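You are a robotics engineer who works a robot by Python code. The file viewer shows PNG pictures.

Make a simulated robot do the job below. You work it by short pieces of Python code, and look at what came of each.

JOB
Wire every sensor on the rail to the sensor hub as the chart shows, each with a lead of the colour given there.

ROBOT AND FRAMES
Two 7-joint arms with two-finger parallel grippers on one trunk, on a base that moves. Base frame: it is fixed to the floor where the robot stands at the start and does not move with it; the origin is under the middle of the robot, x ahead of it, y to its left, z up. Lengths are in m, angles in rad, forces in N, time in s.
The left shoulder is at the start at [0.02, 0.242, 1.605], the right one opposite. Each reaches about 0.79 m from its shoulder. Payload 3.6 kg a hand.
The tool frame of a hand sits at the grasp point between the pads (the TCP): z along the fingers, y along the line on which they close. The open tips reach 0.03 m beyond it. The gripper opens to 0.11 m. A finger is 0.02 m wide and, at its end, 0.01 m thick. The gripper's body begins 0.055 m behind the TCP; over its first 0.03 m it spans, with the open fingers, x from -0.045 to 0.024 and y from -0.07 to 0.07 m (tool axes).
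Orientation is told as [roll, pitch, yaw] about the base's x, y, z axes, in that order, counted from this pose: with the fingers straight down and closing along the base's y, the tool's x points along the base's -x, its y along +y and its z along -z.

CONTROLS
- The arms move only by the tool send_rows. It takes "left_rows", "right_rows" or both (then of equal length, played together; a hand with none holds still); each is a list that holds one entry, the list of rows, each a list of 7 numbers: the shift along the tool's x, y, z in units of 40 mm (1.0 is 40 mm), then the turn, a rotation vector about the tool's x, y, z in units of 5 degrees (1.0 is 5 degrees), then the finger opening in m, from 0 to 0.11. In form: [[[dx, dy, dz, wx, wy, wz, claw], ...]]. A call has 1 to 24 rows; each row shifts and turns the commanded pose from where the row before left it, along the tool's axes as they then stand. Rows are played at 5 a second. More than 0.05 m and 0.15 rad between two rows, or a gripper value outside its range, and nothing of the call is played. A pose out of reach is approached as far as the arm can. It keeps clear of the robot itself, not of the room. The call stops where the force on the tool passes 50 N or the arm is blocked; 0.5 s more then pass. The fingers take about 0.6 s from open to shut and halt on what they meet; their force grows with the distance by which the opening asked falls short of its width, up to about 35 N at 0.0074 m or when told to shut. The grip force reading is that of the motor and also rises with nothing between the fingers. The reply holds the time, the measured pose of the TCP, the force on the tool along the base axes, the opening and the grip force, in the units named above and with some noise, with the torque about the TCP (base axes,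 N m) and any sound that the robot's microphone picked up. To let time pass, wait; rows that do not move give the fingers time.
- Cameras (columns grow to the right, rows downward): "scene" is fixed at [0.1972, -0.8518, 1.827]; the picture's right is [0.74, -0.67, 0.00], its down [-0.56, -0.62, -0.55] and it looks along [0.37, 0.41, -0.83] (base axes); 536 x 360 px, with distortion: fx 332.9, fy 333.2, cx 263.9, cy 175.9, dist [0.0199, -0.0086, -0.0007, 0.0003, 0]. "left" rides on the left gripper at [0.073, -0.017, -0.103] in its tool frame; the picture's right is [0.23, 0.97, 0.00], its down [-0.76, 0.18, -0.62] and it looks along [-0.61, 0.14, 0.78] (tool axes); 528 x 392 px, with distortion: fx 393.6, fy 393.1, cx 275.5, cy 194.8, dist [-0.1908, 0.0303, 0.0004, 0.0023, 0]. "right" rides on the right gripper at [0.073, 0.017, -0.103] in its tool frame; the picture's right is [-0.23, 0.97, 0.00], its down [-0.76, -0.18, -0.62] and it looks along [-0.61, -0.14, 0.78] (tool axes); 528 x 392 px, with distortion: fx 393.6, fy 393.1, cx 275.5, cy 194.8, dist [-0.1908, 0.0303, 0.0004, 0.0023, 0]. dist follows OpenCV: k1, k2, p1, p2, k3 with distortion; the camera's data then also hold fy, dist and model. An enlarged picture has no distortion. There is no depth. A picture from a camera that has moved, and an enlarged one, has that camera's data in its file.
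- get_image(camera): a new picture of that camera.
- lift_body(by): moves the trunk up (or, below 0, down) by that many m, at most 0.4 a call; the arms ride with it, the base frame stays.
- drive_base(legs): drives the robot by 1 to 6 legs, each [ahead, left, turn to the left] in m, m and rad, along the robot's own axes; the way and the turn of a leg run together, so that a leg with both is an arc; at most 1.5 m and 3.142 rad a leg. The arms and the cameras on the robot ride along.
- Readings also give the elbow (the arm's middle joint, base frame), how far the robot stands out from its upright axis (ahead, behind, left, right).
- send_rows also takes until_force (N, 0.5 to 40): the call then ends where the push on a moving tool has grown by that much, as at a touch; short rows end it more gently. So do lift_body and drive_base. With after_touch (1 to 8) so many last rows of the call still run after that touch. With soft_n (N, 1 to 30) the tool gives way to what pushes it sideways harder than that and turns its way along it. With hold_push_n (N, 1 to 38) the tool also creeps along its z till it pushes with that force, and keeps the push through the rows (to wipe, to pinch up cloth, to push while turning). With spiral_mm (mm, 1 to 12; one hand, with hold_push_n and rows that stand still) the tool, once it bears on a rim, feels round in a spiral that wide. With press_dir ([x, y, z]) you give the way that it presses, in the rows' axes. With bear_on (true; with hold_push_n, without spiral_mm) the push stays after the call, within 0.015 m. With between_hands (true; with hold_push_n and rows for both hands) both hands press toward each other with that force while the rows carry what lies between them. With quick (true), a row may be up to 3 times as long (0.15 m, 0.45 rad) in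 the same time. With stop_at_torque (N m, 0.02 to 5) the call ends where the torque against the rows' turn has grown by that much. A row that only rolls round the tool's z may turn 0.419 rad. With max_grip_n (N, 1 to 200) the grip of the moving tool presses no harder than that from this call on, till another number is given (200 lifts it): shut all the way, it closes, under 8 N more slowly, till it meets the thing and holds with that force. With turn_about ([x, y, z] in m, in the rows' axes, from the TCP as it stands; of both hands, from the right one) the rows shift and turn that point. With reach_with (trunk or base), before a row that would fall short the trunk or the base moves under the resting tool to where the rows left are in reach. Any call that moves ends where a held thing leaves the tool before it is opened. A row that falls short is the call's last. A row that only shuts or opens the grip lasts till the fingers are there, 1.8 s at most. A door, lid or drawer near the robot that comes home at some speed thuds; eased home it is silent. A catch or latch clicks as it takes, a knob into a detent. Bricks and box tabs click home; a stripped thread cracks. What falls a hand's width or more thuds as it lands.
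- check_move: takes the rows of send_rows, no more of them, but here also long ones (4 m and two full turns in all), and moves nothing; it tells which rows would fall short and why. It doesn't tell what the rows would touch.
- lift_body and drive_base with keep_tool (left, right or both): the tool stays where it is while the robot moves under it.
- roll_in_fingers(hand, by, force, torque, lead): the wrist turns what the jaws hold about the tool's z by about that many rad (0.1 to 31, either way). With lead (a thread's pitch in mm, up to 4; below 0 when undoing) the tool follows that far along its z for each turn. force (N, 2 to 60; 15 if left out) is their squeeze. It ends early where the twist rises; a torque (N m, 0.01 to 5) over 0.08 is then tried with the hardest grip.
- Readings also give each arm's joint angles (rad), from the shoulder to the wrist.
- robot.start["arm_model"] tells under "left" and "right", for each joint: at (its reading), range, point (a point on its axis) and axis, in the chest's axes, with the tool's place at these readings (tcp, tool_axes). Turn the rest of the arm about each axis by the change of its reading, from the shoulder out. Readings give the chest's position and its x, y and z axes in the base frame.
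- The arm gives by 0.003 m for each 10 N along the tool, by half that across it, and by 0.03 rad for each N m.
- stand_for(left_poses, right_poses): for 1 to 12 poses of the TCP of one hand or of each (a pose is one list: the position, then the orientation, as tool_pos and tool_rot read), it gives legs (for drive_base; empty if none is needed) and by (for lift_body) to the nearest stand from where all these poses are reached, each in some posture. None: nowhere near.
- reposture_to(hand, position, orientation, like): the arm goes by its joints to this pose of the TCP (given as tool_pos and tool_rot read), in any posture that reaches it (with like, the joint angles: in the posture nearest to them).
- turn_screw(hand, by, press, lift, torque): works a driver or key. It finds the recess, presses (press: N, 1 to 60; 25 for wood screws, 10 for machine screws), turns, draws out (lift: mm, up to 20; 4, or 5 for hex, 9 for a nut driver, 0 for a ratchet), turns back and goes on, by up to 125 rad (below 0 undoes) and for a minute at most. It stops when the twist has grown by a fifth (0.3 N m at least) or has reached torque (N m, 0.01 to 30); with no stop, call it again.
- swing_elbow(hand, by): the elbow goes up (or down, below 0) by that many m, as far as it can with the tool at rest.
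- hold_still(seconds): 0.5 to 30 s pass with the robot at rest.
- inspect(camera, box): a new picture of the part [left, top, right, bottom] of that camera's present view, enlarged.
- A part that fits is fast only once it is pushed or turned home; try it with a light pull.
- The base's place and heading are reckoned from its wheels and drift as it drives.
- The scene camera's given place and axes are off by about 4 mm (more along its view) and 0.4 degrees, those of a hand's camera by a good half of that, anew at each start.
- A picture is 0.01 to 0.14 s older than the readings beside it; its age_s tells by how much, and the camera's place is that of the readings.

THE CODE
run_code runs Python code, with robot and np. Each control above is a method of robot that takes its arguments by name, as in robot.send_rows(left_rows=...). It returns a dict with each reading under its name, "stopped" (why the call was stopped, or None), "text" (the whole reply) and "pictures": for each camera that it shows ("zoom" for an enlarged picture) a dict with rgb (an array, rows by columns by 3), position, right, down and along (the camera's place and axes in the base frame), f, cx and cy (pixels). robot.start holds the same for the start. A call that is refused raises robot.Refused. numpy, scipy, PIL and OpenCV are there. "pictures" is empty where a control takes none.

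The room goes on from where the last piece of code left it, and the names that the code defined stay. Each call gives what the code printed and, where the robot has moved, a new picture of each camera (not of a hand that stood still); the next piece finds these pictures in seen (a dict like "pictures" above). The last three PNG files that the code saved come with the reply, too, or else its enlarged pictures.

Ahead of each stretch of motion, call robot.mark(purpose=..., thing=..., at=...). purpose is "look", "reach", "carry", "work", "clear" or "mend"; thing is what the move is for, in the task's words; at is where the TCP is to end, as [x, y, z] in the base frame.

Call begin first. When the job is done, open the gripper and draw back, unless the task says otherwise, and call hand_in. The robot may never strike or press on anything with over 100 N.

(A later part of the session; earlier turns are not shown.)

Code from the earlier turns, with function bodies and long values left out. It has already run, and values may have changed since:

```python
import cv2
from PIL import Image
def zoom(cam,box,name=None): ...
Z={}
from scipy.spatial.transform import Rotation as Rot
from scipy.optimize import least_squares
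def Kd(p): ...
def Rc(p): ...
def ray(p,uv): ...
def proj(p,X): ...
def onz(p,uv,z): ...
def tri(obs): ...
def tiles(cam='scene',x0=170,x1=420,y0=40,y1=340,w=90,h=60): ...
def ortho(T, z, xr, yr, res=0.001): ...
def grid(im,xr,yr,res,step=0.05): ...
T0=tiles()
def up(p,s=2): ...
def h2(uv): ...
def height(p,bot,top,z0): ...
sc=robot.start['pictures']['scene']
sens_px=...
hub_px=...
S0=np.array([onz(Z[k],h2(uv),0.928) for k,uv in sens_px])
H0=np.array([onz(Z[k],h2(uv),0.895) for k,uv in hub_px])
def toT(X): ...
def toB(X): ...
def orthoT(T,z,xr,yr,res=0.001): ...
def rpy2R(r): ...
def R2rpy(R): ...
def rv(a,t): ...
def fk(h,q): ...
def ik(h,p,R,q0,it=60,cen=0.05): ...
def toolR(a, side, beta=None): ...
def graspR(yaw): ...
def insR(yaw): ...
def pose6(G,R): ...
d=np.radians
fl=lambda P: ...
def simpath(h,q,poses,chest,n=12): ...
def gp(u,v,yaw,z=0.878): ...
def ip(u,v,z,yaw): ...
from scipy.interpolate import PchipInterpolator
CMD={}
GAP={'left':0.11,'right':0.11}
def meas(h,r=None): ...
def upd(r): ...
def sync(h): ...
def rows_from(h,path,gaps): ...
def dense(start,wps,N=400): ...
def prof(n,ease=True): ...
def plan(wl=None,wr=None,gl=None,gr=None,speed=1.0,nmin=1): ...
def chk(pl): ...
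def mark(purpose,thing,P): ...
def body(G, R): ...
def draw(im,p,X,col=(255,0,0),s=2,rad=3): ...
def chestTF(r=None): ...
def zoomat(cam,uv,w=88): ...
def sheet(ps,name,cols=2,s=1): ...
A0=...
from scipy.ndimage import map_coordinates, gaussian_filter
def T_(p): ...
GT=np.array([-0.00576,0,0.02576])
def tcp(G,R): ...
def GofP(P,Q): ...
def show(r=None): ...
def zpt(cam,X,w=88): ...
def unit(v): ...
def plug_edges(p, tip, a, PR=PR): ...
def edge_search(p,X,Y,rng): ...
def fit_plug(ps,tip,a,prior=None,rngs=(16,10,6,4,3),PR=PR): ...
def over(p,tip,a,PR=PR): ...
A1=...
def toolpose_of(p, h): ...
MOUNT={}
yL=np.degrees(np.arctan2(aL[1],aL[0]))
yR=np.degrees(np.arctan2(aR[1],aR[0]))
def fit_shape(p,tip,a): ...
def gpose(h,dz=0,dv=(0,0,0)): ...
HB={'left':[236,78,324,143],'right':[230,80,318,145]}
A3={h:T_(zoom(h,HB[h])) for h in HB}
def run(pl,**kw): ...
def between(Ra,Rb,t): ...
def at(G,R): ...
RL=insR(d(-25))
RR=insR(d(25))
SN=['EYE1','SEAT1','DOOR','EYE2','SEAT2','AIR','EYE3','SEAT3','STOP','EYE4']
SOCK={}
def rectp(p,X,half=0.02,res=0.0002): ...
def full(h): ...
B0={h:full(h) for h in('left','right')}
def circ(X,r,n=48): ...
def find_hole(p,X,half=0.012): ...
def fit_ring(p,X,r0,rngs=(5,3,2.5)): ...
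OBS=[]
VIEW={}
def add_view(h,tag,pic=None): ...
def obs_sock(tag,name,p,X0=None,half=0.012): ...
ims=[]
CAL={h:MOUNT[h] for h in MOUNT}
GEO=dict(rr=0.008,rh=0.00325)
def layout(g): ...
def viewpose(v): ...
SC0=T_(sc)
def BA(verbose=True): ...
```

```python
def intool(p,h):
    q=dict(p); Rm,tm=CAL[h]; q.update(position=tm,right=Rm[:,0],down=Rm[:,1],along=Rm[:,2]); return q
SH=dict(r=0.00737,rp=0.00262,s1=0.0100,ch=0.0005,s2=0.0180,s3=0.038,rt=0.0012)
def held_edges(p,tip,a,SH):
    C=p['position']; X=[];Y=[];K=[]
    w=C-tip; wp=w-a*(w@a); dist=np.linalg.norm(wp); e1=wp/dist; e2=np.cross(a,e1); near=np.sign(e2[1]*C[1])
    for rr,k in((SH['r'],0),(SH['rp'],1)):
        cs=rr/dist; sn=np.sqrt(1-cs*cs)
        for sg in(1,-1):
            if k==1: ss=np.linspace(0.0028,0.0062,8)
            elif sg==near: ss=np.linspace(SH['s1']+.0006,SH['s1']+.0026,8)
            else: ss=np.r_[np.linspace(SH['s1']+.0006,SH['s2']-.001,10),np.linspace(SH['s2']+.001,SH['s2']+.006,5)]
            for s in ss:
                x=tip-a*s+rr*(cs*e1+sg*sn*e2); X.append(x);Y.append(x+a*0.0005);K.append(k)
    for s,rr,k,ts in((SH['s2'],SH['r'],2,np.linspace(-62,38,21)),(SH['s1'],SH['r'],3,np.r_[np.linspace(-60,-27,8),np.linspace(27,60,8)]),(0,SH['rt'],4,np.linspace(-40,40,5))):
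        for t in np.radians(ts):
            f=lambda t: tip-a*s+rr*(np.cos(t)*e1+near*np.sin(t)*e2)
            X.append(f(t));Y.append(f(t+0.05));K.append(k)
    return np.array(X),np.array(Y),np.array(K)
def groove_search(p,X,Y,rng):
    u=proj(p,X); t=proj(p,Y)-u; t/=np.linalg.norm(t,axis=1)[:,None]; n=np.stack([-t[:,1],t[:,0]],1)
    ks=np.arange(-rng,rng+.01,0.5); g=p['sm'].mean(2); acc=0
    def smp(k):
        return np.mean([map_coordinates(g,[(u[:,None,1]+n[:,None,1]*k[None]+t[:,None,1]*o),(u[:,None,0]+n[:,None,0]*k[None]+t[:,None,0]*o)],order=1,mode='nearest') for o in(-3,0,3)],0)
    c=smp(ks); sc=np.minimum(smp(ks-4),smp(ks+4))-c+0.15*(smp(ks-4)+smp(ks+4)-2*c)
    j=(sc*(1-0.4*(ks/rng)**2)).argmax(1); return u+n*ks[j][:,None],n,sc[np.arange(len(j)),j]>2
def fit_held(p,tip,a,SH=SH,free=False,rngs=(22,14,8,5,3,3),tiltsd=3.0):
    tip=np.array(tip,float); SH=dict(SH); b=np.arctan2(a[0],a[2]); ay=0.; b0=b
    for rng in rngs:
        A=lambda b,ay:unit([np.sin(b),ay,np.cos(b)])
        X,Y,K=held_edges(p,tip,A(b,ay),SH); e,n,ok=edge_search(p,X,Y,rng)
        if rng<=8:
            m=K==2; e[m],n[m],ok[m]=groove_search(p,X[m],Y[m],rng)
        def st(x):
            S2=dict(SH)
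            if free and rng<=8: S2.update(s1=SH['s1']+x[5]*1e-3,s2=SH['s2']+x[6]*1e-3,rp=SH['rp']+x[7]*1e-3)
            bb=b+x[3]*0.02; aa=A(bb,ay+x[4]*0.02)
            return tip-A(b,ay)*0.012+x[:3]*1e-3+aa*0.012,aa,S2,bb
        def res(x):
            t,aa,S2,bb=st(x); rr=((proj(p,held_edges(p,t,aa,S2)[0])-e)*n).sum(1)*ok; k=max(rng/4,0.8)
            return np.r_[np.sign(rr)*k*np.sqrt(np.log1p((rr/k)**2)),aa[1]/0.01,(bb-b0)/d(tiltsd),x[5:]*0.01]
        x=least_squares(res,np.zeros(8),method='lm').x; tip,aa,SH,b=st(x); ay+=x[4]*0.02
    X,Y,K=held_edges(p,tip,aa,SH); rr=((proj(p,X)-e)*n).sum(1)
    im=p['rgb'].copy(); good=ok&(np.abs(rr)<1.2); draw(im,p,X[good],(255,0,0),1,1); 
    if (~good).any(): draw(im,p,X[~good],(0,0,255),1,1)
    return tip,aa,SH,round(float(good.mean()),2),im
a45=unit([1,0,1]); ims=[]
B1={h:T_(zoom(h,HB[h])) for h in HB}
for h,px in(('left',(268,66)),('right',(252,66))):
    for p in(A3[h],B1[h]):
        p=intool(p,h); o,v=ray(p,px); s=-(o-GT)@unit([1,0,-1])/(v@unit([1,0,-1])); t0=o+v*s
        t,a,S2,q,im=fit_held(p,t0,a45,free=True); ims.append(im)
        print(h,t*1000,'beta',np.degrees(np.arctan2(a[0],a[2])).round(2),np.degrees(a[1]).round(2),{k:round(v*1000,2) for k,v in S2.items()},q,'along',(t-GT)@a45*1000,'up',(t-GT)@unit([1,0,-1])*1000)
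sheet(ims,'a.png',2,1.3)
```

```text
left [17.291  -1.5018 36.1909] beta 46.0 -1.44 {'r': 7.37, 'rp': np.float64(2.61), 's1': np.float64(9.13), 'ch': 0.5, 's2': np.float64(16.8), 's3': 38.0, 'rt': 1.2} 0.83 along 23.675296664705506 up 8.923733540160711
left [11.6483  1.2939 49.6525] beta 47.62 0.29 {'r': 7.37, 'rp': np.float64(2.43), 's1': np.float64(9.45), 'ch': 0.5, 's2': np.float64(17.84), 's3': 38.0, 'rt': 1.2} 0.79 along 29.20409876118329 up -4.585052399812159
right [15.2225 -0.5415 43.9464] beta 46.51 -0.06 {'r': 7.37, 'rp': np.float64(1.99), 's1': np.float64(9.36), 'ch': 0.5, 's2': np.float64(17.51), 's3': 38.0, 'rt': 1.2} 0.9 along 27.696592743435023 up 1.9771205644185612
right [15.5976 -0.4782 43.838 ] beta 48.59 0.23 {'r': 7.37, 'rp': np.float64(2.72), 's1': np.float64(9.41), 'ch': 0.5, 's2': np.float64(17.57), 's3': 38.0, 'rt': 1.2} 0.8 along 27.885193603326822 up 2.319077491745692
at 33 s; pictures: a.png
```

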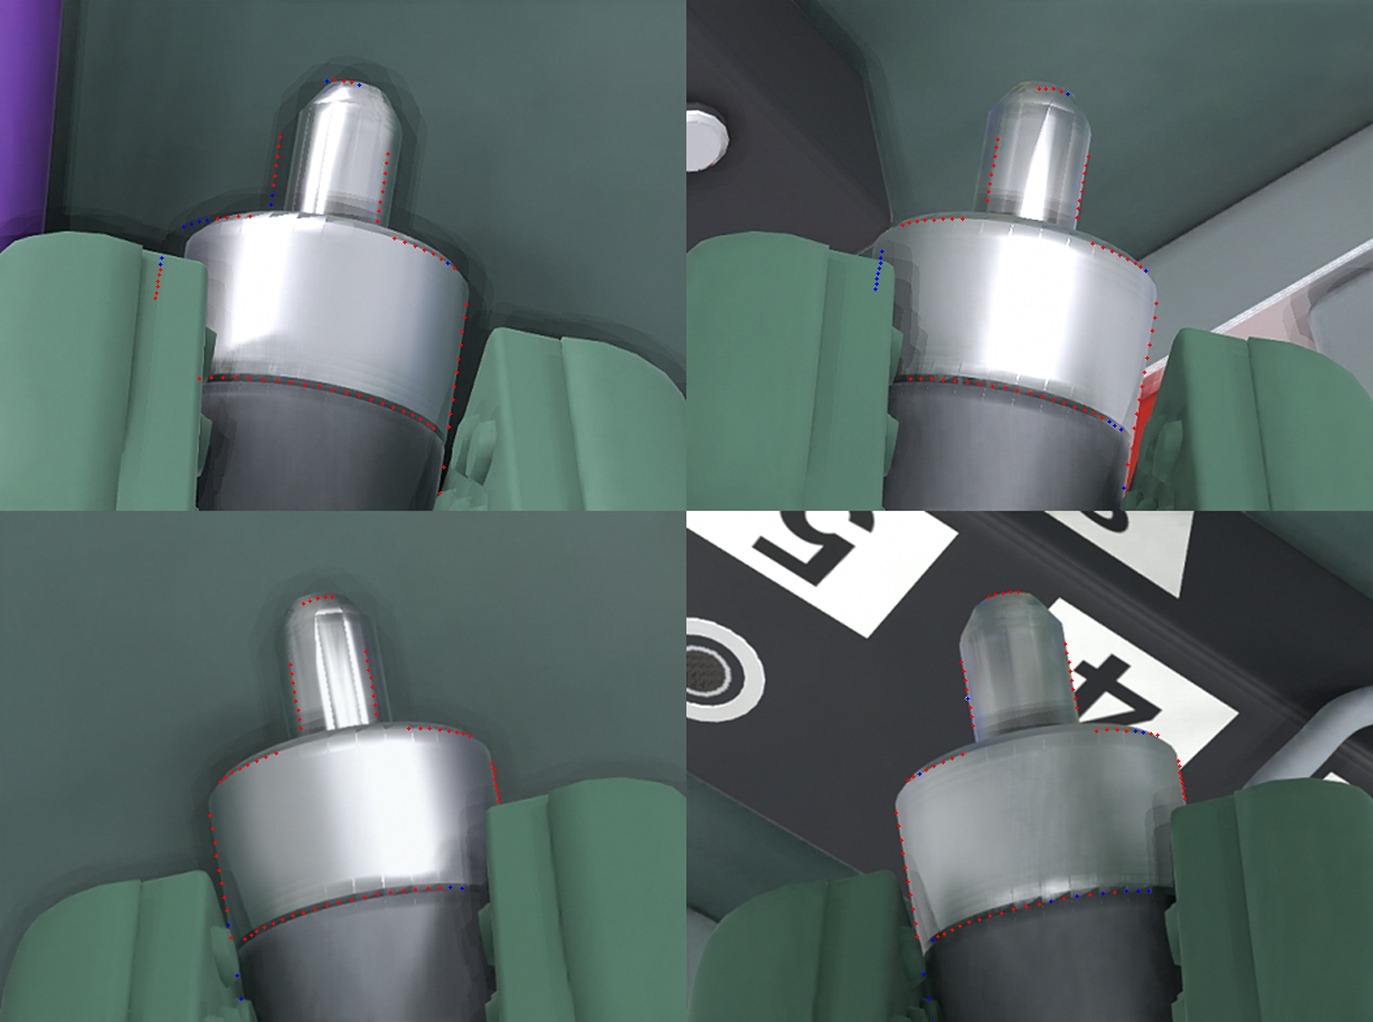

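```python
def calpic(p,h,pose=None):
    P,Q=toolpose_of(p,h) if pose is None else pose; Rm,tm=CAL[h]; R=Q@Rm; q=dict(p); q.update(position=P+Q@tm,right=R[:,0],down=R[:,1],along=R[:,2]); return q
def poly(pts,n=120):
    pts=np.array(pts,float); s=np.r_[0,np.cumsum(np.linalg.norm(np.diff(pts,axis=0),axis=1))]; return PchipInterpolator(s,pts)(np.linspace(0,s[-1],n))
cl=poly([(146,462),(160,410),(185,345),(215,285),(260,235),(300,208),(335,204),(375,218),(410,255),(427,290)],25)/2
cr=poly([(608,1008-784),(630,995-784),(660,993-784),(700,1012-784),(740,1055-784),(770,1120-784),(785,1200-784),(795,1290-784)])/2
pL,pR=calpic(B0['left'],'left'),calpic(B0['right'],'right')
for u in cl:
    c_=[tri([(pL,u),(pR,w)]) for w in cr]; e=np.array([c[1][0] for c in c_])
    idx=[i for i in range(1,len(e)-1) if e[i]<=e[i-1] and e[i]<e[i+1] and e[i]<0.002]
    print([np.round(c_[i][0],3) for i in idx])
```

```text
[array([0.82 , 0.117, 1.016])]
[array([0.82 , 0.117, 1.008])]
[array([0.821, 0.117, 1.   ])]
[array([0.822, 0.117, 0.993])]
[array([0.824, 0.118, 0.985])]
[array([0.825, 0.118, 0.976])]
[array([0.827, 0.119, 0.967])]
[array([0.863, 0.061, 0.903]), array([0.829, 0.119, 0.958])]
[array([0.864, 0.065, 0.895]), array([0.831, 0.119, 0.948])]
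[array([0.864, 0.071, 0.888]), array([0.834, 0.12 , 0.938])]
[array([0.864, 0.078, 0.882]), array([0.838, 0.119, 0.926])]
[array([0.865, 0.085, 0.875]), array([0.842, 0.12 , 0.915])]
[array([0.867, 0.092, 0.869]), array([0.86 , 0.101, 0.879]), array([0.858, 0.103, 0.882]), array([0.848, 0.12 , 0.903])]
[array([0.87 , 0.099, 0.863]), array([0.864, 0.106, 0.871]), array([0.863, 0.108, 0.874]), array([0.854, 0.121, 0.891])]
[array([0.869, 0.111, 0.863]), array([0.868, 0.113, 0.866]), array([0.866, 0.115, 0.868]), array([0.862, 0.121, 0.876])]
[array([0.873, 0.119, 0.859]), array([0.869, 0.124, 0.866])]
[array([0.889, 0.112, 0.836]), array([0.881, 0.121, 0.849]), array([0.879, 0.123, 0.852]), array([0.868, 0.137, 0.873])]
[array([0.904, 0.112, 0.823]), array([0.87 , 0.147, 0.878])]
[array([0.919, 0.111, 0.811]), array([0.872, 0.158, 0.887])]
[array([0.936, 0.109, 0.803]), array([0.875, 0.166, 0.896])]
[array([0.877, 0.173, 0.906])]
[array([0.88 , 0.178, 0.916])]
[array([0.881, 0.182, 0.927])]
[array([0.883, 0.185, 0.937])]
[array([0.883, 0.188, 0.948])]
at 33 s; pictures: none, as the robot has not moved
```

```python
UP=unit([1,0,-1])
SH=dict(r=0.00737,rp=0.00268,s1=0.0094,ch=0.0005,s2=0.01755,s3=0.038,rt=0.0012)
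def green(p,uv):
    if 'sm' not in p: p['sm']=gaussian_filter(p['rgb'].astype(np.float32),(1,1,0))
    c=np.stack([map_coordinates(p['sm'][...,k],[uv[:,1],uv[:,0]],order=1,mode='nearest') for k in range(3)],1)+1
    return (c[:,1]/c[:,0]>1.25)&(c[:,1]/c[:,2]>1.11)
def fit_held(p,tip,up0,upsd=0.3,rngs=(22,14,8,5,3,3),tiltsd=1.0,b0=d(45)):
    tip=np.array(tip,float); b=b0; ay=0.
    A=lambda b,ay:unit([np.sin(b),ay,np.cos(b)])
    for rng in rngs:
        X,Y,K=held_edges(p,tip,A(b,ay),SH); e,n,ok=edge_search(p,X,Y,rng if rng<=8 else rng)
        m=K==2; e[m],n[m],ok[m]=groove_search(p,X[m],Y[m],rng)
        u=proj(p,X); ok&=~(green(p,u+5*n)&green(p,u-5*n))
        if rng>5: ok&=(K!=1)
        def st(x):
            bb=b+x[3]*0.02; aa=A(bb,ay+x[4]*0.02)
            return tip-A(b,ay)*0.012+x[:3]*1e-3+aa*0.012,aa,bb
        def res(x):
            t,aa,bb=st(x); rr=((proj(p,held_edges(p,t,aa,SH)[0])-e)*n).sum(1)*ok; k=max(rng/4,0.8)
            return np.r_[np.sign(rr)*k*np.sqrt(np.log1p((rr/k)**2)),aa[1]/0.004,3*(bb-b0)/d(tiltsd),3*((t-aa*0.029-GT)@UP*1000-up0)/upsd]
        x=least_squares(res,np.zeros(5),method='lm').x; tip,aa,b=st(x); ay+=x[4]*0.02
    X,Y,K=held_edges(p,tip,aa,SH); rr=((proj(p,X)-e)*n).sum(1)
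    im=p['rgb'].copy(); good=ok&(np.abs(rr)<1.2); draw(im,p,X[good],(255,0,0),1,1)
    if (~good).any(): draw(im,p,X[~good],(0,0,255),1,1)
    return tip,aa,round(float(good.mean()),2),im
def rep(h,t,a,q): print(h,'tip',np.round(t*1000,2),'beta',np.degrees(np.arctan2(a[0],a[2])).round(2),np.degrees(a[1]).round(2),'q',q,'along',round((t-GT)@a45*1000,2),'up',round((t-GT)@UP*1000,2))
TIP={};UP0={'left':-1.9,'right':1.5}; ims=[]
for h,px in(('left',(266,66)),('right',(252,66))):
    for p in(A3[h],B1[h]):
        p=intool(p,h); o,v=ray(p,px); s=(UP0[h]*1e-3-(o-GT)@UP)/(v@UP); t0=o+v*s
        t,a,q,im=fit_held(p,t0,UP0[h],upsd=1.0); ims.append(im); rep(h,t,a,q); TIP[h]=t
sheet(ims,'a.png',2,1.0)
def pin_at(h,X,R): return np.array(X,float)-R@TIP[h],R
QL0,QR0=graspR(d(yL)),graspR(d(yR))
wl=[at((0.765,0.28,1.015),between(QL0,RL,0.72)),at((0.87,0.32,0.99),between(QL0,RL,0.95)),pin_at('left',SOCK['EYE1']+[-0.02,0,0.025],RL),pin_at('left',SOCK['EYE1']+[0,0,0.010],RL)]
wr=[at((0.725,0.0,1.015),between(QR0,RR,0.72)),at((0.80,0.04,0.97),between(QR0,RR,0.95)),pin_at('right',SOCK['H3']+[-0.02,0,0.025],RR),pin_at('right',SOCK['H3']+[0,0,0.010],RR)]
pl=plan(wl,wr,speed=0.6); chk(pl)
```

```text
left tip [13.26  0.31 45.53] beta 46.07 -0.4 q 0.84 along 27.42 up -0.53
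left tip [13.14  0.49 45.69] beta 46.16 -0.12 q 0.77 along 27.46 up -0.72
right tip [15.2  -0.46 43.77] beta 45.71 0.07 q 0.81 along 27.56 up 2.09
right tip [15.27 -0.47 43.52] beta 45.91 -0.04 q 0.7 along 27.43 up 2.32
n 15 every row is in reach
at 33 s; pictures: scene, a.png
```

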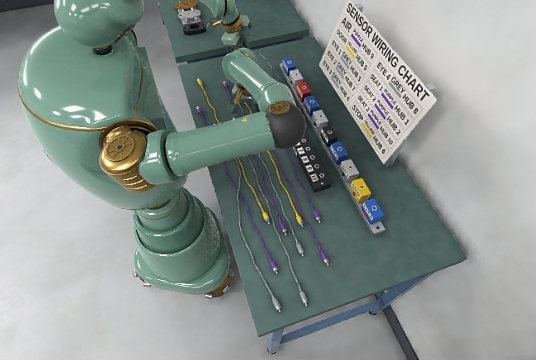

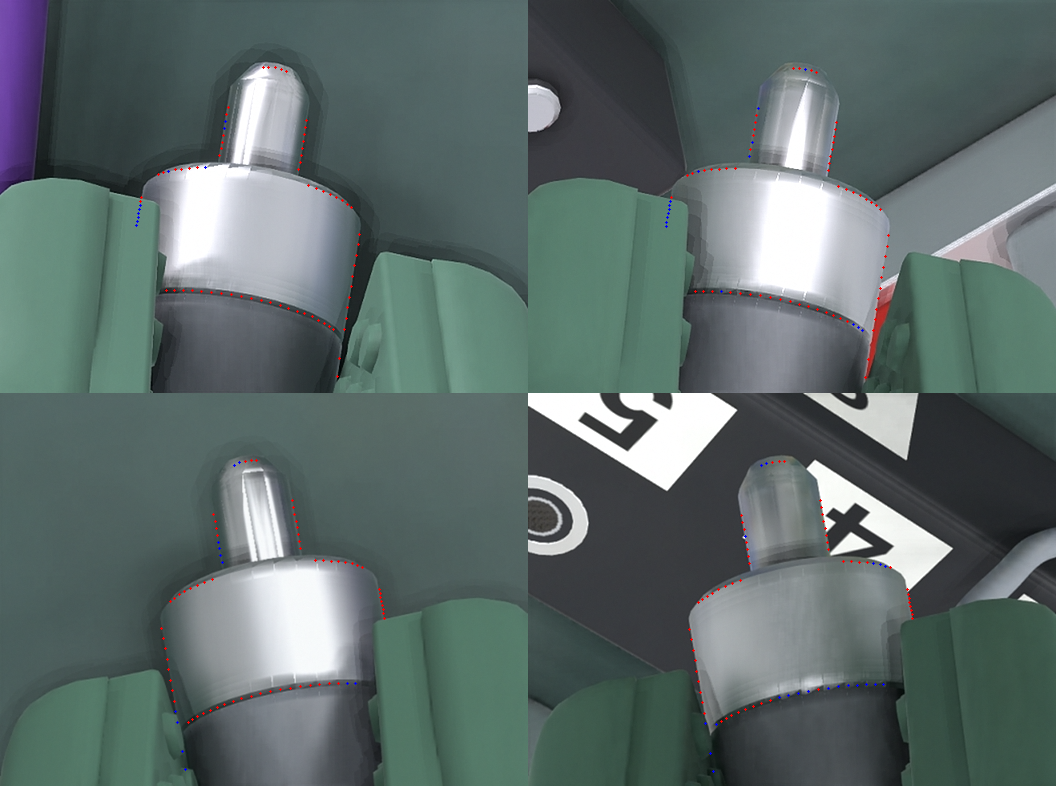

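```python
mark('carry','grey lead for EYE 1 and hub 3',wl[-1][0])
r=run(pl); show()
SB={'left':[226,30,346,120],'right':[212,32,332,122]}
C0={h:T_(zoom(h,SB[h])) for h in SB}
sheet([C0['left'],C0['right']],'a.png',2,1.3)
Image.fromarray(up(zoom('scene',[180,30,400,260]))).save('b.png')
```

```text
left G [1.0101 0.3497 0.9562] err mm [2.7 1.2 1.5] deg [-0.   0.   0.3] F [-0.1, 0.2, -1.3] gap 0.0126 35.2 q [ 1.46  0.92 -1.8   1.25  1.87 -0.45 -0.11] el [0.6  0.47 1.22]
right G [0.9179 0.0891 0.9182] err mm [ 0.7 -2.4 -0.3] deg [-0.1  0.1  0.1] F [0.2, -0.3, -0.2] gap 0.0125 34.6 q [ 1.4   0.07 -1.89  1.38  0.8  -1.03  1.68] el [ 0.7  -0.23  1.18]
t 36.8 stopped None chest [0.38  0.003 1.269]
at 37 s; pictures: scene, right, left, a.png, b.png
```

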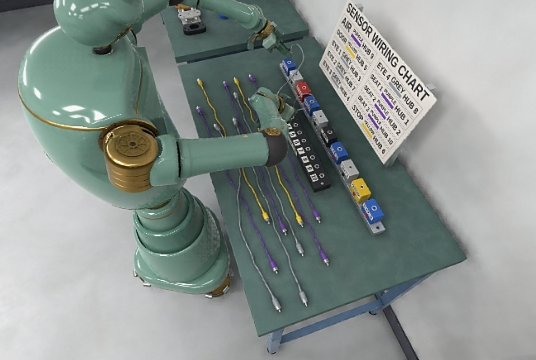

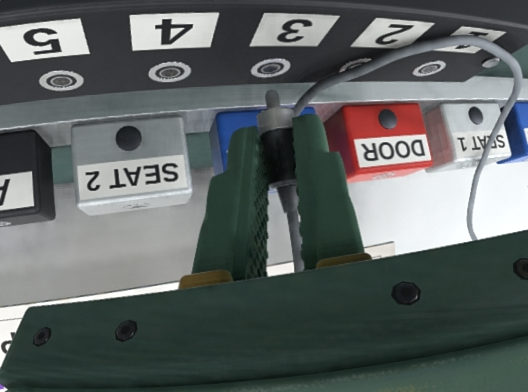

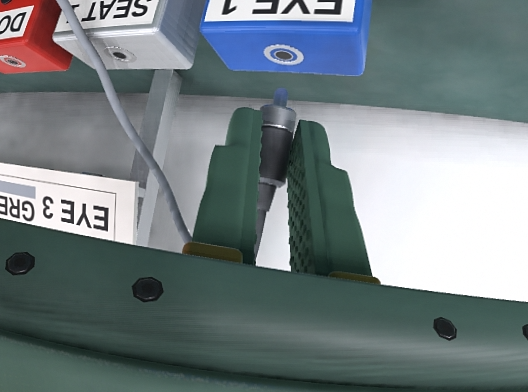

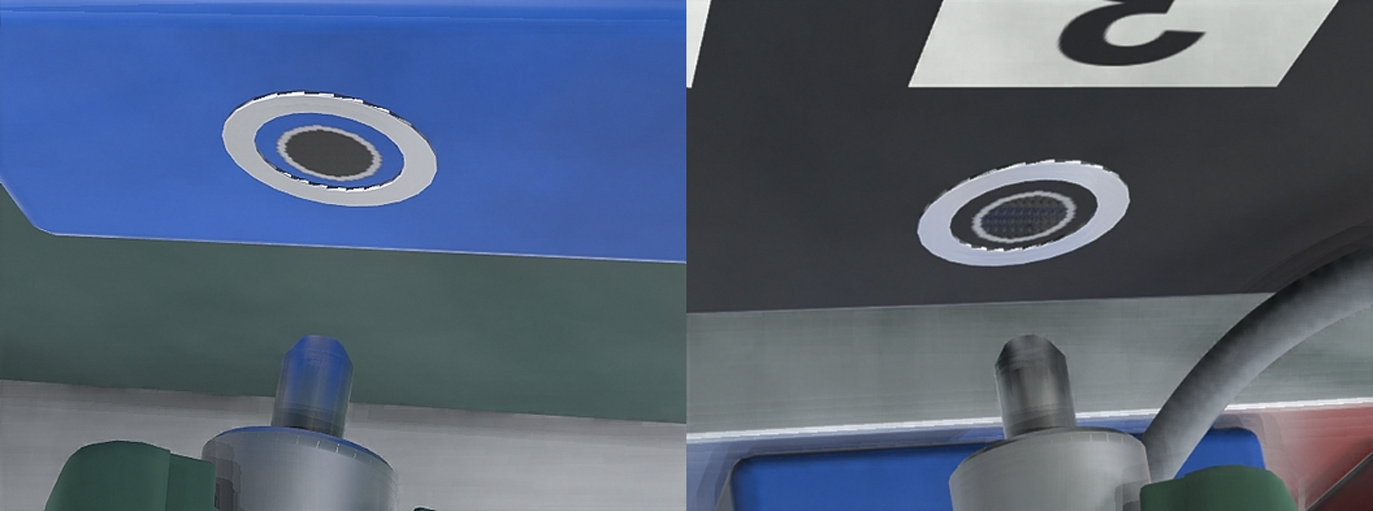

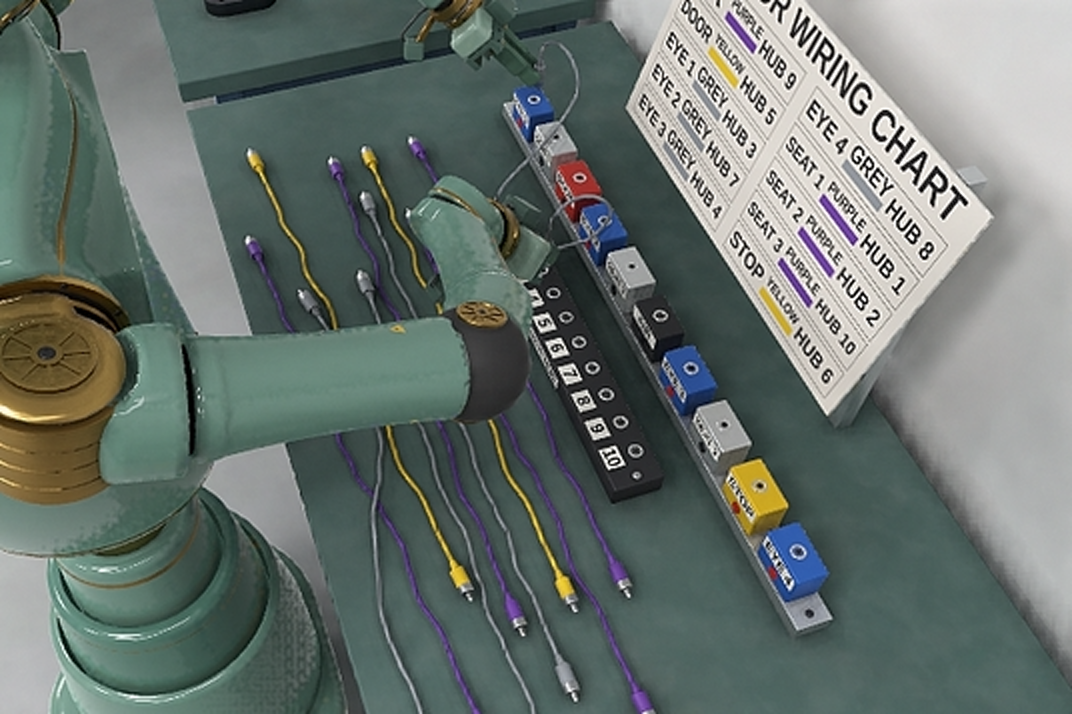

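```python
def zsock(h,name,pose=None,w=88):
    f=calpic(full(h),h,pose); uv=proj(f,SOCK[name])[0]
    if not(8<uv[0]<520 and 8<uv[1]<384): return None
    return T_(zoomat(h,uv,w))
def obs2(tag,h,name,half=0.008,pose=None,verbose=True):
    p0=zsock(h,name,pose)
    if p0 is None: return None,None
    p=calpic(p0,h,pose); X,v=find_hole(p,SOCK[name],half); grey=name.startswith('SEAT')
    Xr,r,q=fit_ring(p,X,GEO['rh'] if grey else GEO['rr'],(6,4,3,2.5))
    w=unit((Xr-p['position'])@Rc(p)); dist=np.linalg.norm(Xr-p['position'])
    im=p['rgb'].copy(); draw(im,p,circ(Xr,r,24)[0],(255,0,0),1,1); u=proj(p,Xr)[0].astype(int)
    if verbose: print(tag,name,np.round((Xr-SOCK[name])*1000,1),'r',round(r*1000,2),'match',round(v,2),'q',round(q,2))
    return dict(tag=tag,name=name,w=w,ang=r/dist,q=q,grey=grey,v=v),cv2.getRectSubPix(im,(320,200),(float(u[0]),float(u[1])))
ims=[];tmp={}
for h,names in(('left',['EYE1','SEAT1']),('right',['H3','H4','H5','H1'])):
    add_view(h,'C0'+h)
    for n in names:
        o,im=obs2('C0'+h,h,n); ims.append(im); tmp[n]=o
        if o['q']>0.7: OBS.append(o)
sheet(ims,'a.png',3)
cams=BA()
for h,n in(('left','EYE1'),('right','H3')):
    Rm,tm=CAL[h]; C_,R_=cams['C0'+h]; Y=(SOCK[n]-C_)@R_; S_ba=tm+Rm@Y; S_sz=tm+Rm@tmp[n]['w']*GEO['rr']/tmp[n]['ang']
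    p=intool(T_(zoom(h,HB[h])),h); t,a,q,im=fit_held(p,TIP[h],UP0[h],upsd=1.0); rep(h,t,a,q); TIP[h]=t
    Q=CMD[h][1]; print(h,'socket - pin (bench mm): BA',Q@(S_ba-t)*1000,'size',Q@(S_sz-t)*1000)
```

```text
C0left EYE1 [-1.6 -0.7  0. ] r 7.95 match 0.85 q 0.86
C0left SEAT1 [-1.4 -0.3  0. ] r 3.24 match 0.86 q 1.0
C0right H3 [ 1.4 -0.5  0. ] r 8.11 match 0.92 q 0.83
C0right H4 [ 1.4 -0.9  0. ] r 8.11 match 0.91 q 0.85
C0right H5 [ 1.5 -1.5  0. ] r 8.12 match 0.89 q 0.85
C0right H1 [1.3 0.2 0. ] r 8.07 match 0.89 q 0.9
rms 0.1837709056139571 0.5240430991595759 g [ 0.913  -0.0104  0.8811  0.0192  0.04    1.001  -0.0121  0.9171  0.019   0.08    0.008   0.0032] 
sd [1.07 0.66 1.13 1.61 0.09 1.14 0.62 1.03 1.58 0.17 0.02 0.05] 
mounts [-0.   0.   1.4  0.5  3.7 -3.5  4.8 -0.9  0.7 -2.4 -3.1  3.2] 
sd [0.8 1.1 1.1 2.1 2.5 1.7 0.9 1.  1.1 2.  2.4 1.8] 
scene [ -4.3  -0.8  -1.1  -6.    1.3 -21.9]
[[-0.1  0.2 -0.3 -0.   0.4  0.3]
 [ 0.2 -0.9  0.  -0.3 -0.1 -0.1]
 [-0.2  0.   0.2  0.  -0.   0.2]
 [-0.4  0.5 -0.3  0.4  0.5  0.4]
 [-0.2 -0.1  0.3 -0.  -0.2 -0.1]
 [ 0.3 -0.   0.3  0.2 -0.1  0.1]
 [ 0.   0.2 -0.2  1.  -0.   0. ]]
left tip [11.76  0.1  45.67] beta 45.28 0.18 q 0.48 along 26.47 up -1.69
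left socket - pin (bench mm): BA [ -4.2422  -0.4532 -13.7643] size [ -4.1002  -0.498  -13.8465]
right tip [15.21 -0.12 44.21] beta 45.36 0.01 q 0.6 along 27.87 up 1.78
right socket - pin (bench mm): BA [-1.53    1.0163 -9.558 ] size [-1.5858  1.0032 -9.5217]
at 37 s; pictures: a.png
```

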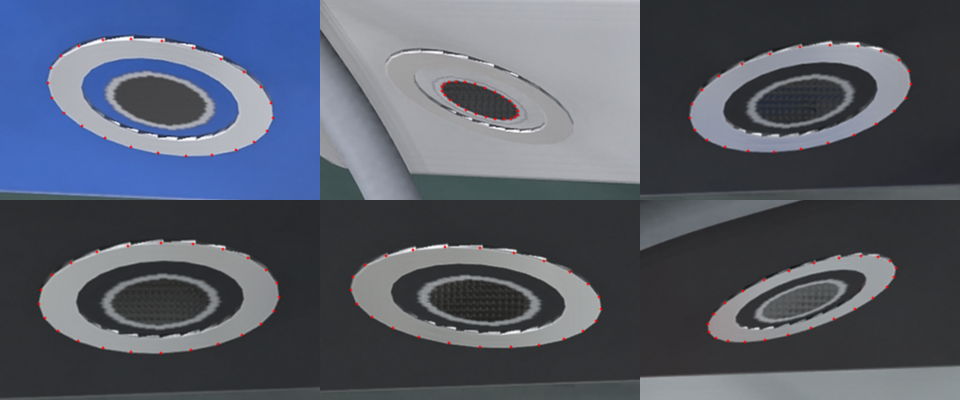

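```python
wl=[gpose('left',-0.0105,(-0.0038,-0.0005,0))]; wr=[gpose('right',-0.0062,(-0.0015,0.001,0))]
mark('work','plug into EYE 1',wl[-1][0]-[0,0,0.012])
r=run(plan(wl,wr,nmin=3)); show()
C1={h:T_(zoom(h,HB[h])) for h in HB}
def rel(h,name,tag=None,fit=False):
    o,im=obs2(tag,h,name,verbose=False); Rm,tm=CAL[h]; S=tm+Rm@o['w']*(GEO['rh'] if o['grey'] else GEO['rr'])/o['ang']
    e=CMD[h][1]@(S-TIP[h]); print(h,name,'socket - pin mm',np.round(e*1000,2),'q',round(o['q'],2)); return e
eL=rel('left','EYE1'); eR=rel('right','H3')
sheet([C1['left'],C1['right']],'a.png',2,1.3)
```

```text
left G [1.0048 0.3506 0.9458] err mm [1.1 2.5 1.6] deg [-0.1  0.1  0.2] F [0.4, 1.2, -0.2] gap 0.0126 35.0 q [ 1.44  0.93 -1.8   1.25  1.85 -0.42 -0.11] el [0.6  0.48 1.22]
right G [0.9156 0.0935 0.911 ] err mm [-0.1  0.9 -1.3] deg [-0.1  0.1  0.1] F [-0.1, 0.1, -0.6] gap 0.0125 34.8 q [ 1.38  0.06 -1.89  1.36  0.78 -1.02  1.68] el [ 0.69 -0.23  1.17]
t 37.8 stopped None chest [0.38  0.003 1.269]
left EYE1 socket - pin mm [ 1.86 -1.   -2.82] q 0.85
right H3 socket - pin mm [ 0.44 -1.87 -3.62] q 0.88
at 38 s; pictures: scene, right, left, a.png
```

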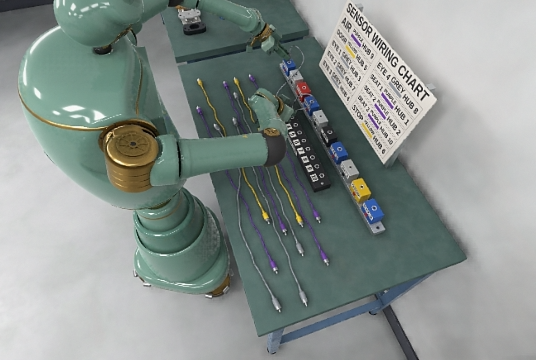

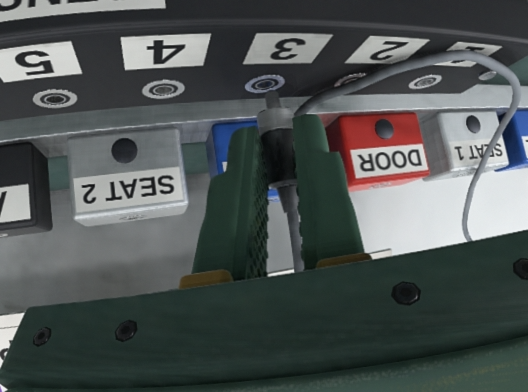

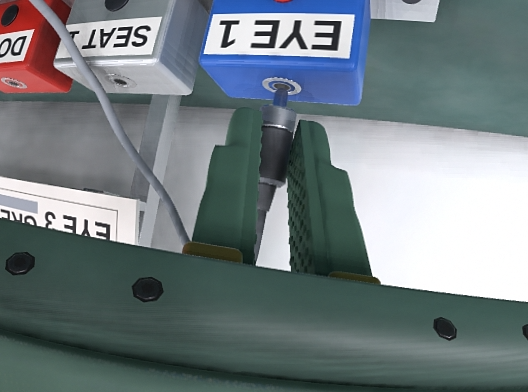

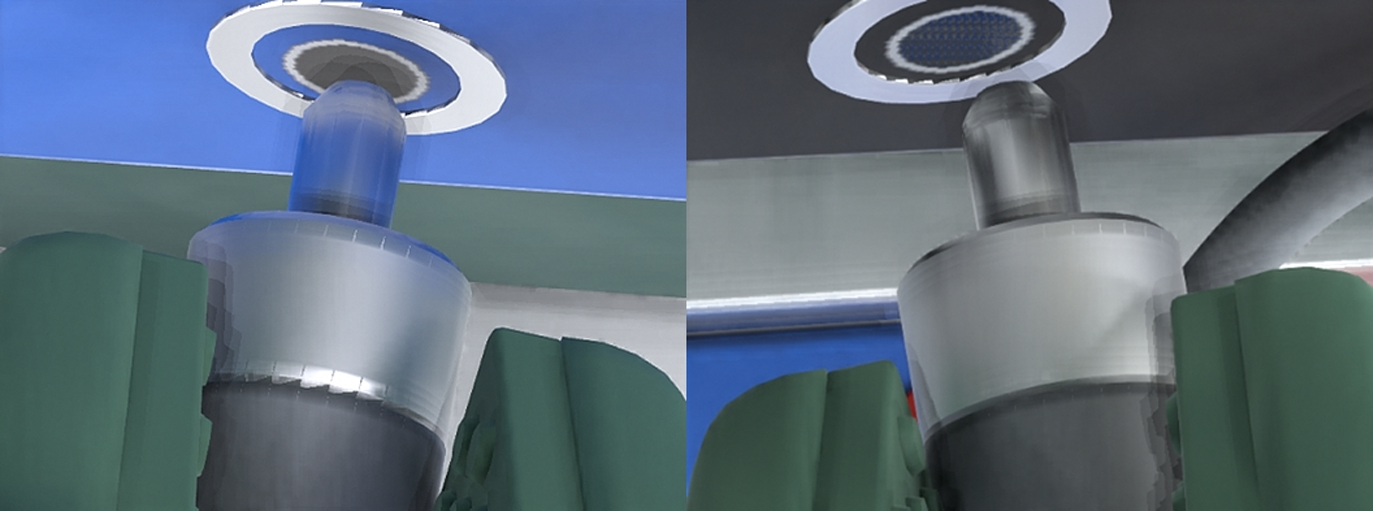

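```python
def line(h,pts,gap=None):
    P,Q=CMD[h]; path=[(P+np.array(p,float),Q) for p in pts]; return {h:(path,[GAP[h] if gap is None else gap]*len(path))}
c_=np.array([0.0013,-0.0008,0])
pts=[c_+[0,0,-z] for z in(0.0005,0.001,0.003,0.005,0.007,0.009,0.011,0.013,0.015,0.017)]
Z0=CMD['left'][0][2]
r=run(line('left',pts),until_force=8.0); show(); print('went',(Z0-CMD['left'][0][2])*1000); print([l for l in r['text'].split('\n') if 'sound' in l or 'hear' in l or 'torque' in l])
p=T_(zoom('left',HB['left'])); sheet([p],'a.png',1,1.5)
```

```text
STOP stopped in row 9 (left hand): the force on the tool changed by as much as was asked; the commanded pose now lies on the row's line, as far along as the tool got
left G [1.0052 0.349  0.9386] err mm [0.2 2.  0. ] deg [-0.4 -0.3  0.1] F [-1.5, 0.9, 1.3] gap 0.0126 34.8 q [ 1.41  0.92 -1.78  1.23  1.86 -0.41 -0.15] el [0.6  0.47 1.21]
right G [0.9153 0.0933 0.9115] err mm [-0.5  0.7 -0.8] deg [-0.1  0.1  0.1] F [1.2, 0.3, 0.1] gap 0.0125 34.8 q [ 1.38  0.06 -1.89  1.36  0.78 -1.02  1.68] el [ 0.69 -0.23  1.17]
t 40.0 stopped stopped in row 9 (left hand): the force on the tool changed by as much as was asked; the commanded pose now lies on the row's line, as far along as the tool got chest [0.38  0.003 1.269]
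went 5.893802222273425
['left_wrist_torque: [0.0, 0.02, 0.0]', 'right_wrist_torque: [0.01, 0.04, 0.02]']
at 40 s; pictures: scene, left, a.png
```

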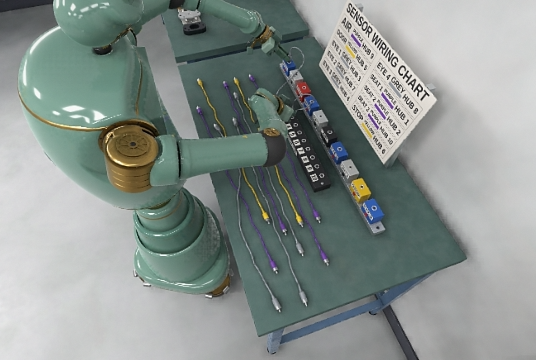

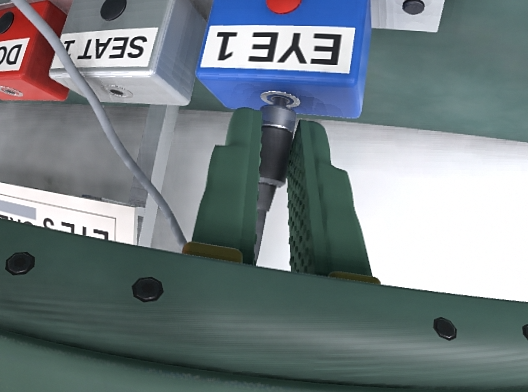

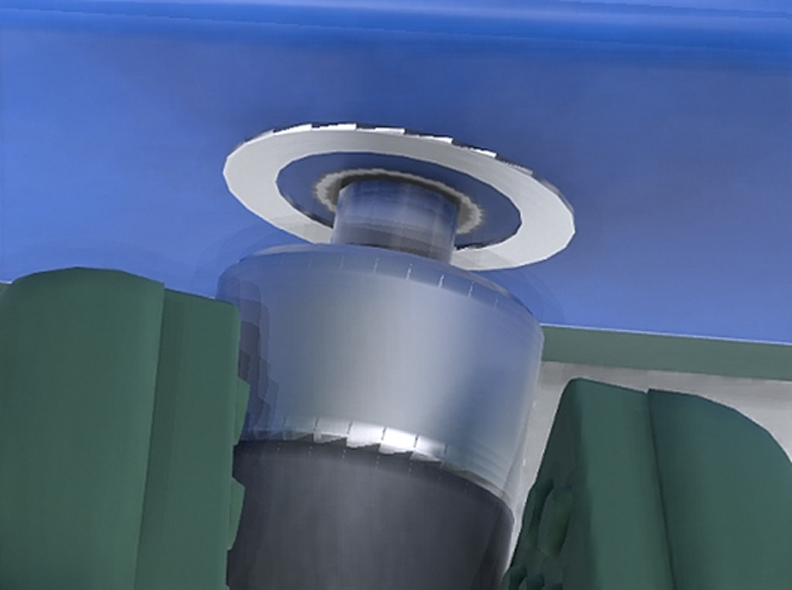

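```python
def snd(r): return [l for l in r['text'].split('\n') if ':' not in l or any(w in l.lower() for w in('sound','hear','click','micro'))]
Z0=CMD['left'][0][2]
r=run(line('left',[[0,0,-0.0015*(i+1)] for i in range(9)]),until_force=20.0); show(); print('went',(Z0-CMD['left'][0][2])*1000); print(r['text'])
p=T_(zoom('left',HB['left'])); sheet([p],'a.png',1,1.5)
```

```text
left G [1.0049 0.3489 0.9343] err mm [-0.3  1.6  9.1] deg [-0.1 -1.   0.5] F [2.5, 0.6, 13.5] gap 0.0126 34.8 q [ 1.39  0.92 -1.78  1.23  1.84 -0.38 -0.15] el [0.61 0.48 1.21]
right G [0.9153 0.0916 0.9118] err mm [-0.5 -1.  -0.5] deg [-0.1  0.1  0.1] F [-0.7, 0.8, -0.1] gap 0.0125 34.7 q [ 1.38  0.06 -1.89  1.36  0.78 -1.02  1.68] el [ 0.69 -0.23  1.17]
t 42.0 stopped None chest [0.379 0.003 1.268]
went 13.499999999999957
clock: 42.0
left_tool_pos: [1.0457, -0.0622, 0.9481]
left_tool_rot: [0.008, -0.802, -0.842]
left_wrist_force: [2.5, 0.6, 13.5]
left_wrist_torque: [-0.23, -0.26, 0.02]
left_finger_gap: 0.0126
left_grasp_force: 34.8
left_joint angles: [1.389, 0.915, -1.775, 1.227, 1.841, -0.382, -0.152]
left_elbow: [0.7445, 0.1962, 1.207]
right_tool_pos: [0.8541, -0.2801, 0.926]
right_tool_rot: [-0.001, -0.784, 0.03]
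right_wrist_force: [-0.7, 0.8, -0.1]
right_wrist_torque: [0.06, -0.01, 0.0]
right_finger_gap: 0.0125
right_grasp_force: 34.7
right_joint angles: [1.381, 0.056, -1.89, 1.361, 0.782, -1.023, 1.681]
right_elbow: [0.5452, -0.4879, 1.1713]
left joints allow a turn about the tool's z of: [2.793, -3.84]
trunk travel left (down, up): [-0.381, 0.382]
robot x, y, heading: [0.3224, -0.135, -0.411]
stands out: [0.666, 0.3, 0.538, 0.306]
chest position: [0.3486, -0.148, 1.2682]
chest axes: [[0.9127, -0.4, -0.0839], [0.4015, 0.9159, 0.0004], [0.0766, -0.034, 0.9965]]
heard: snap
at 42 s; pictures: scene, left, a.png
```

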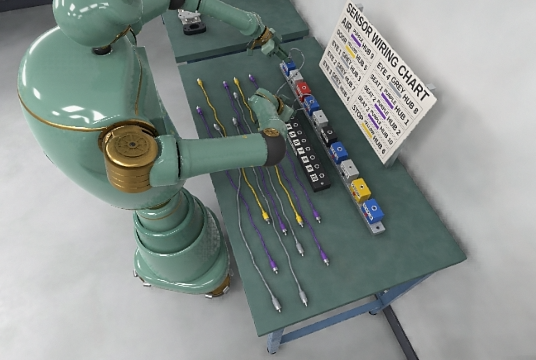

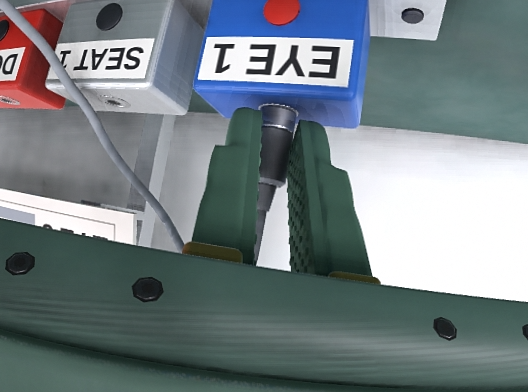

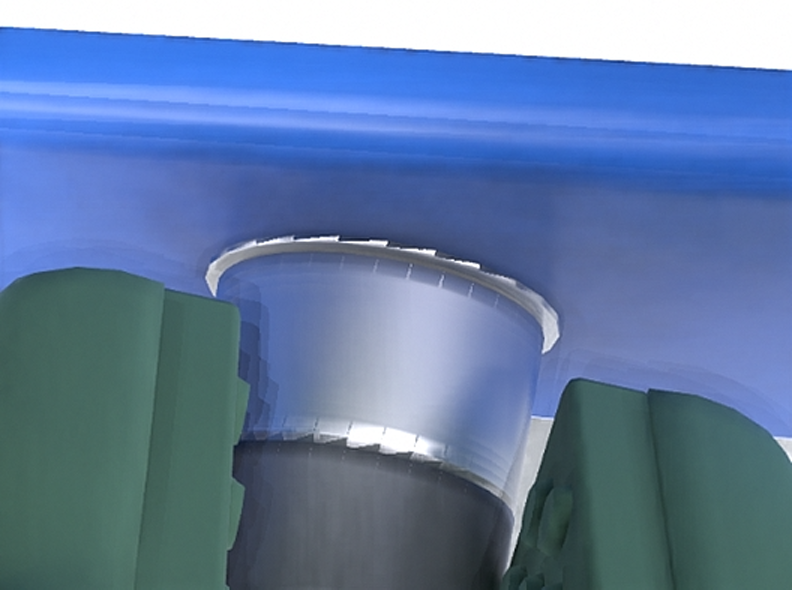

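```python
mark('work','light pull on plug in EYE 1',CMD['left'][0]+[0,0,0.011])
r=run(line('left',[[0,0,z] for z in(0.004,0.008,0.010,0.0112,0.0112,0.0112,0.0112)])); show(); print(snd(r)); print([l for l in r['text'].split('\n') if 'mean' in l])
p=T_(zoom('left',HB['left'])); sheet([p],'a.png',1,1.5)
eR=rel('right','H3')
```

```text
left G [1.0054 0.3492 0.9354] err mm [ 0.5  1.8 -0.6] deg [0.4 0.1 0.4] F [2.3, -1.0, -2.0] gap 0.0126 34.9 q [ 1.4   0.91 -1.78  1.23  1.83 -0.41 -0.12] el [0.6  0.48 1.21]
right G [0.9159 0.092  0.9118] err mm [ 0.2 -0.6 -0.5] deg [-0.2  0.2  0.1] F [-0.9, 0.0, -0.1] gap 0.0125 35.3 q [ 1.38  0.06 -1.89  1.36  0.78 -1.02  1.68] el [ 0.7  -0.23  1.17]
t 43.5 stopped None chest [0.381 0.004 1.267]
[]
['left_mean force: [2.73, -0.98, -2.08]', 'right_mean force: [-0.09, -0.03, 0.06]']
right H3 socket - pin mm [ 0.13 -1.69 -3.8 ] q 0.83
at 44 s; pictures: scene, a.png
```

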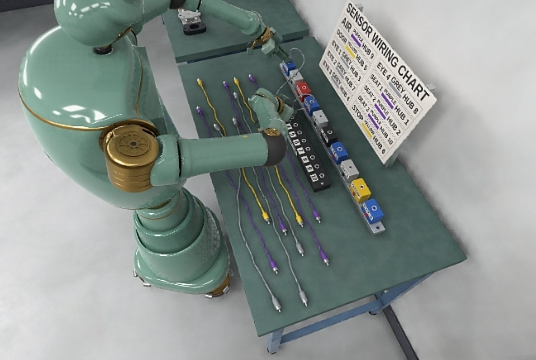

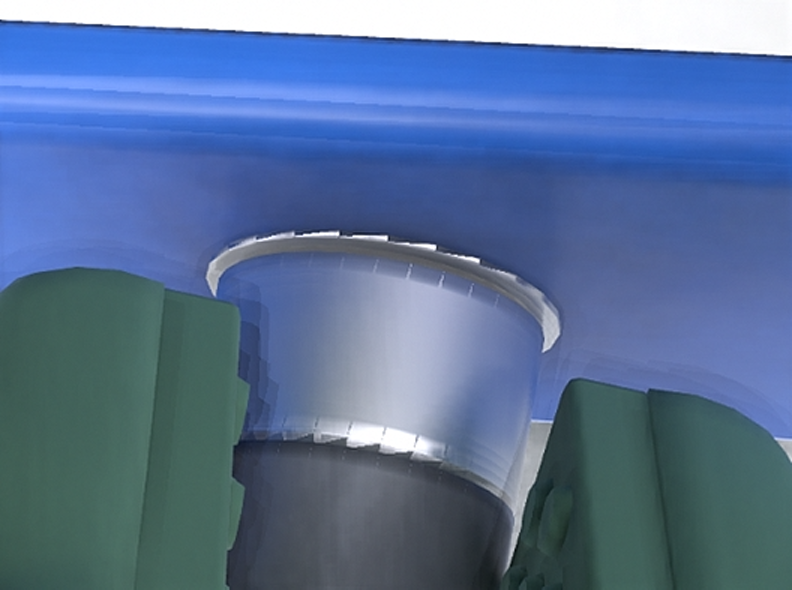

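```python
c_=np.array([0.0002,-0.0016,0])
zs=[0.0005,0.001,0.003,0.005,0.007,0.009,0.011,0.013,0.015,0.017,0.019,0.021]
mark('work','plug into hub 3',CMD['right'][0]-[0,0,0.013])
r=run(line('right',[c_-[0,0,z] for z in zs]),until_force=20.0); show(); print(snd(r))
p=T_(zoom('right',HB['right'])); sheet([p],'a.png',1,1.5)
```

```text
STOP stopped in row 12 (right hand): the force on the tool changed by as much as was asked; the commanded pose now lies on the row's line, as far along as the tool got
left G [1.0052 0.3491 0.9354] err mm [ 0.1  1.6 -0.6] deg [ 0.5 -0.2  0.6] F [0.0, 1.0, 1.4] gap 0.0126 35.1 q [ 1.4   0.91 -1.79  1.23  1.82 -0.4  -0.12] el [0.6  0.48 1.21]
right G [0.9148 0.092  0.9006] err mm [-1.3  1.   0. ] deg [ 0.1 -0.4 -0. ] F [-3.5, -1.0, 1.4] gap 0.0125 34.8 q [ 1.34  0.06 -1.89  1.34  0.74 -1.01  1.68] el [ 0.69 -0.23  1.16]
t 46.9 stopped stopped in row 12 (right hand): the force on the tool changed by as much as was asked; the commanded pose now lies on the row's line, as far along as the tool got chest [0.379 0.002 1.267]
['heard: snap']
at 47 s; pictures: scene, right, a.png
```

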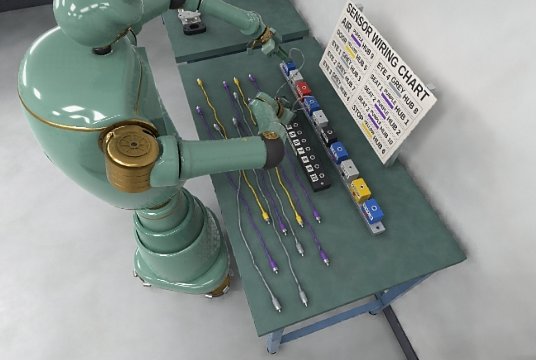

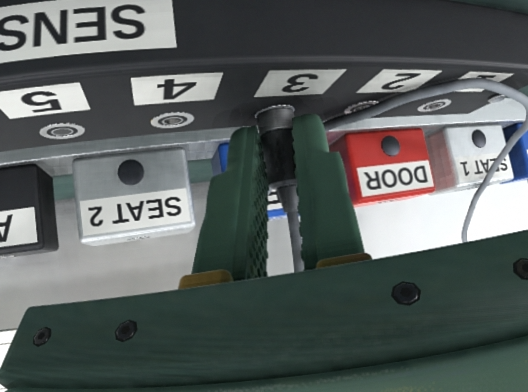

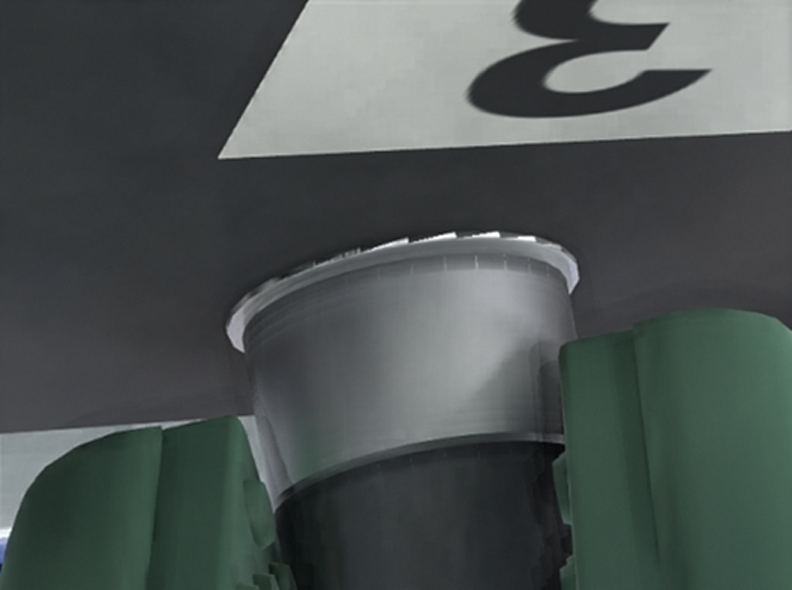

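```python
mark('work','light pull on plug in hub 3',CMD['right'][0]+[0,0,0.002])
r=run(line('right',[[0,0,z] for z in(0.001,0.002,0.002,0.002,0.002)])); show(); print(snd(r)); print([l for l in r['text'].split('\n') if 'mean' in l])
pz=T_(zoom('right',HB['right'])); sheet([pz],'a.png',1,1.0)
def SCN(p):
    q=dict(p); C_,R_=GEO['scene']; q.update(position=C_,right=R_[:,0],down=R_[:,1],along=R_[:,2]); return q
def orthoB(T,z,xr,yr,res=0.001):
    xs=np.arange(xr[1],xr[0],-res); ys=np.arange(yr[1],yr[0],-res)
    X,Y=np.meshgrid(xs,ys,indexing='ij'); P=np.stack([X.ravel(),Y.ravel(),np.full(X.size,z)],1)
    out=np.zeros(X.shape+(3,),np.uint8)
    for p in T:
        uv=proj(p,P).astype(np.float32).reshape(X.shape+(2,)); H,W=p['rgb'].shape[:2]; Yc=(P-p['position'])@Rc(p)
        m=(uv[...,0]>=1)&(uv[...,0]<W-2)&(uv[...,1]>=1)&(uv[...,1]<H-2)&((Yc[:,2]>0)&(np.hypot(Yc[:,0],Yc[:,1])<1.3*Yc[:,2])).reshape(X.shape)
        if m.any(): out[m]=cv2.remap(p['rgb'],uv[...,0],uv[...,1],cv2.INTER_LINEAR)[m]
    return out
ZP=0.8574
def top(name='b.png',T=None,z=ZP,xr=(0.5,1.1),yr=(-0.62,0.5),res=0.001):
    T=[SCN(p) for p in (tiles() if T is None else T)]; Image.fromarray(grid(orthoB(T,z,xr,yr,res),xr,yr,res)).save(name); return T
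_=top('b.png',T0)
```

```text
left G [1.0053 0.3491 0.9356] err mm [ 0.2  1.6 -0.5] deg [ 0.4 -0.2  0.4] F [-0.8, 0.0, 1.4] gap 0.0126 35.4 q [ 1.4   0.91 -1.79  1.23  1.83 -0.41 -0.12] el [0.6  0.48 1.21]
right G [0.9149 0.0921 0.9007] err mm [-1.1  1.3 -1.7] deg [-0.3  0.1 -0.3] F [-2.9, -1.9, -4.2] gap 0.0125 35.2 q [ 1.35  0.05 -1.89  1.34  0.75 -1.01  1.67] el [ 0.69 -0.23  1.16]
t 47.9 stopped None chest [0.379 0.002 1.268]
[]
['left_mean force: [-1.0, 0.13, 1.24]', 'right_mean force: [-2.47, -1.68, -3.11]']
at 48 s; pictures: scene, a.png, b.png
```

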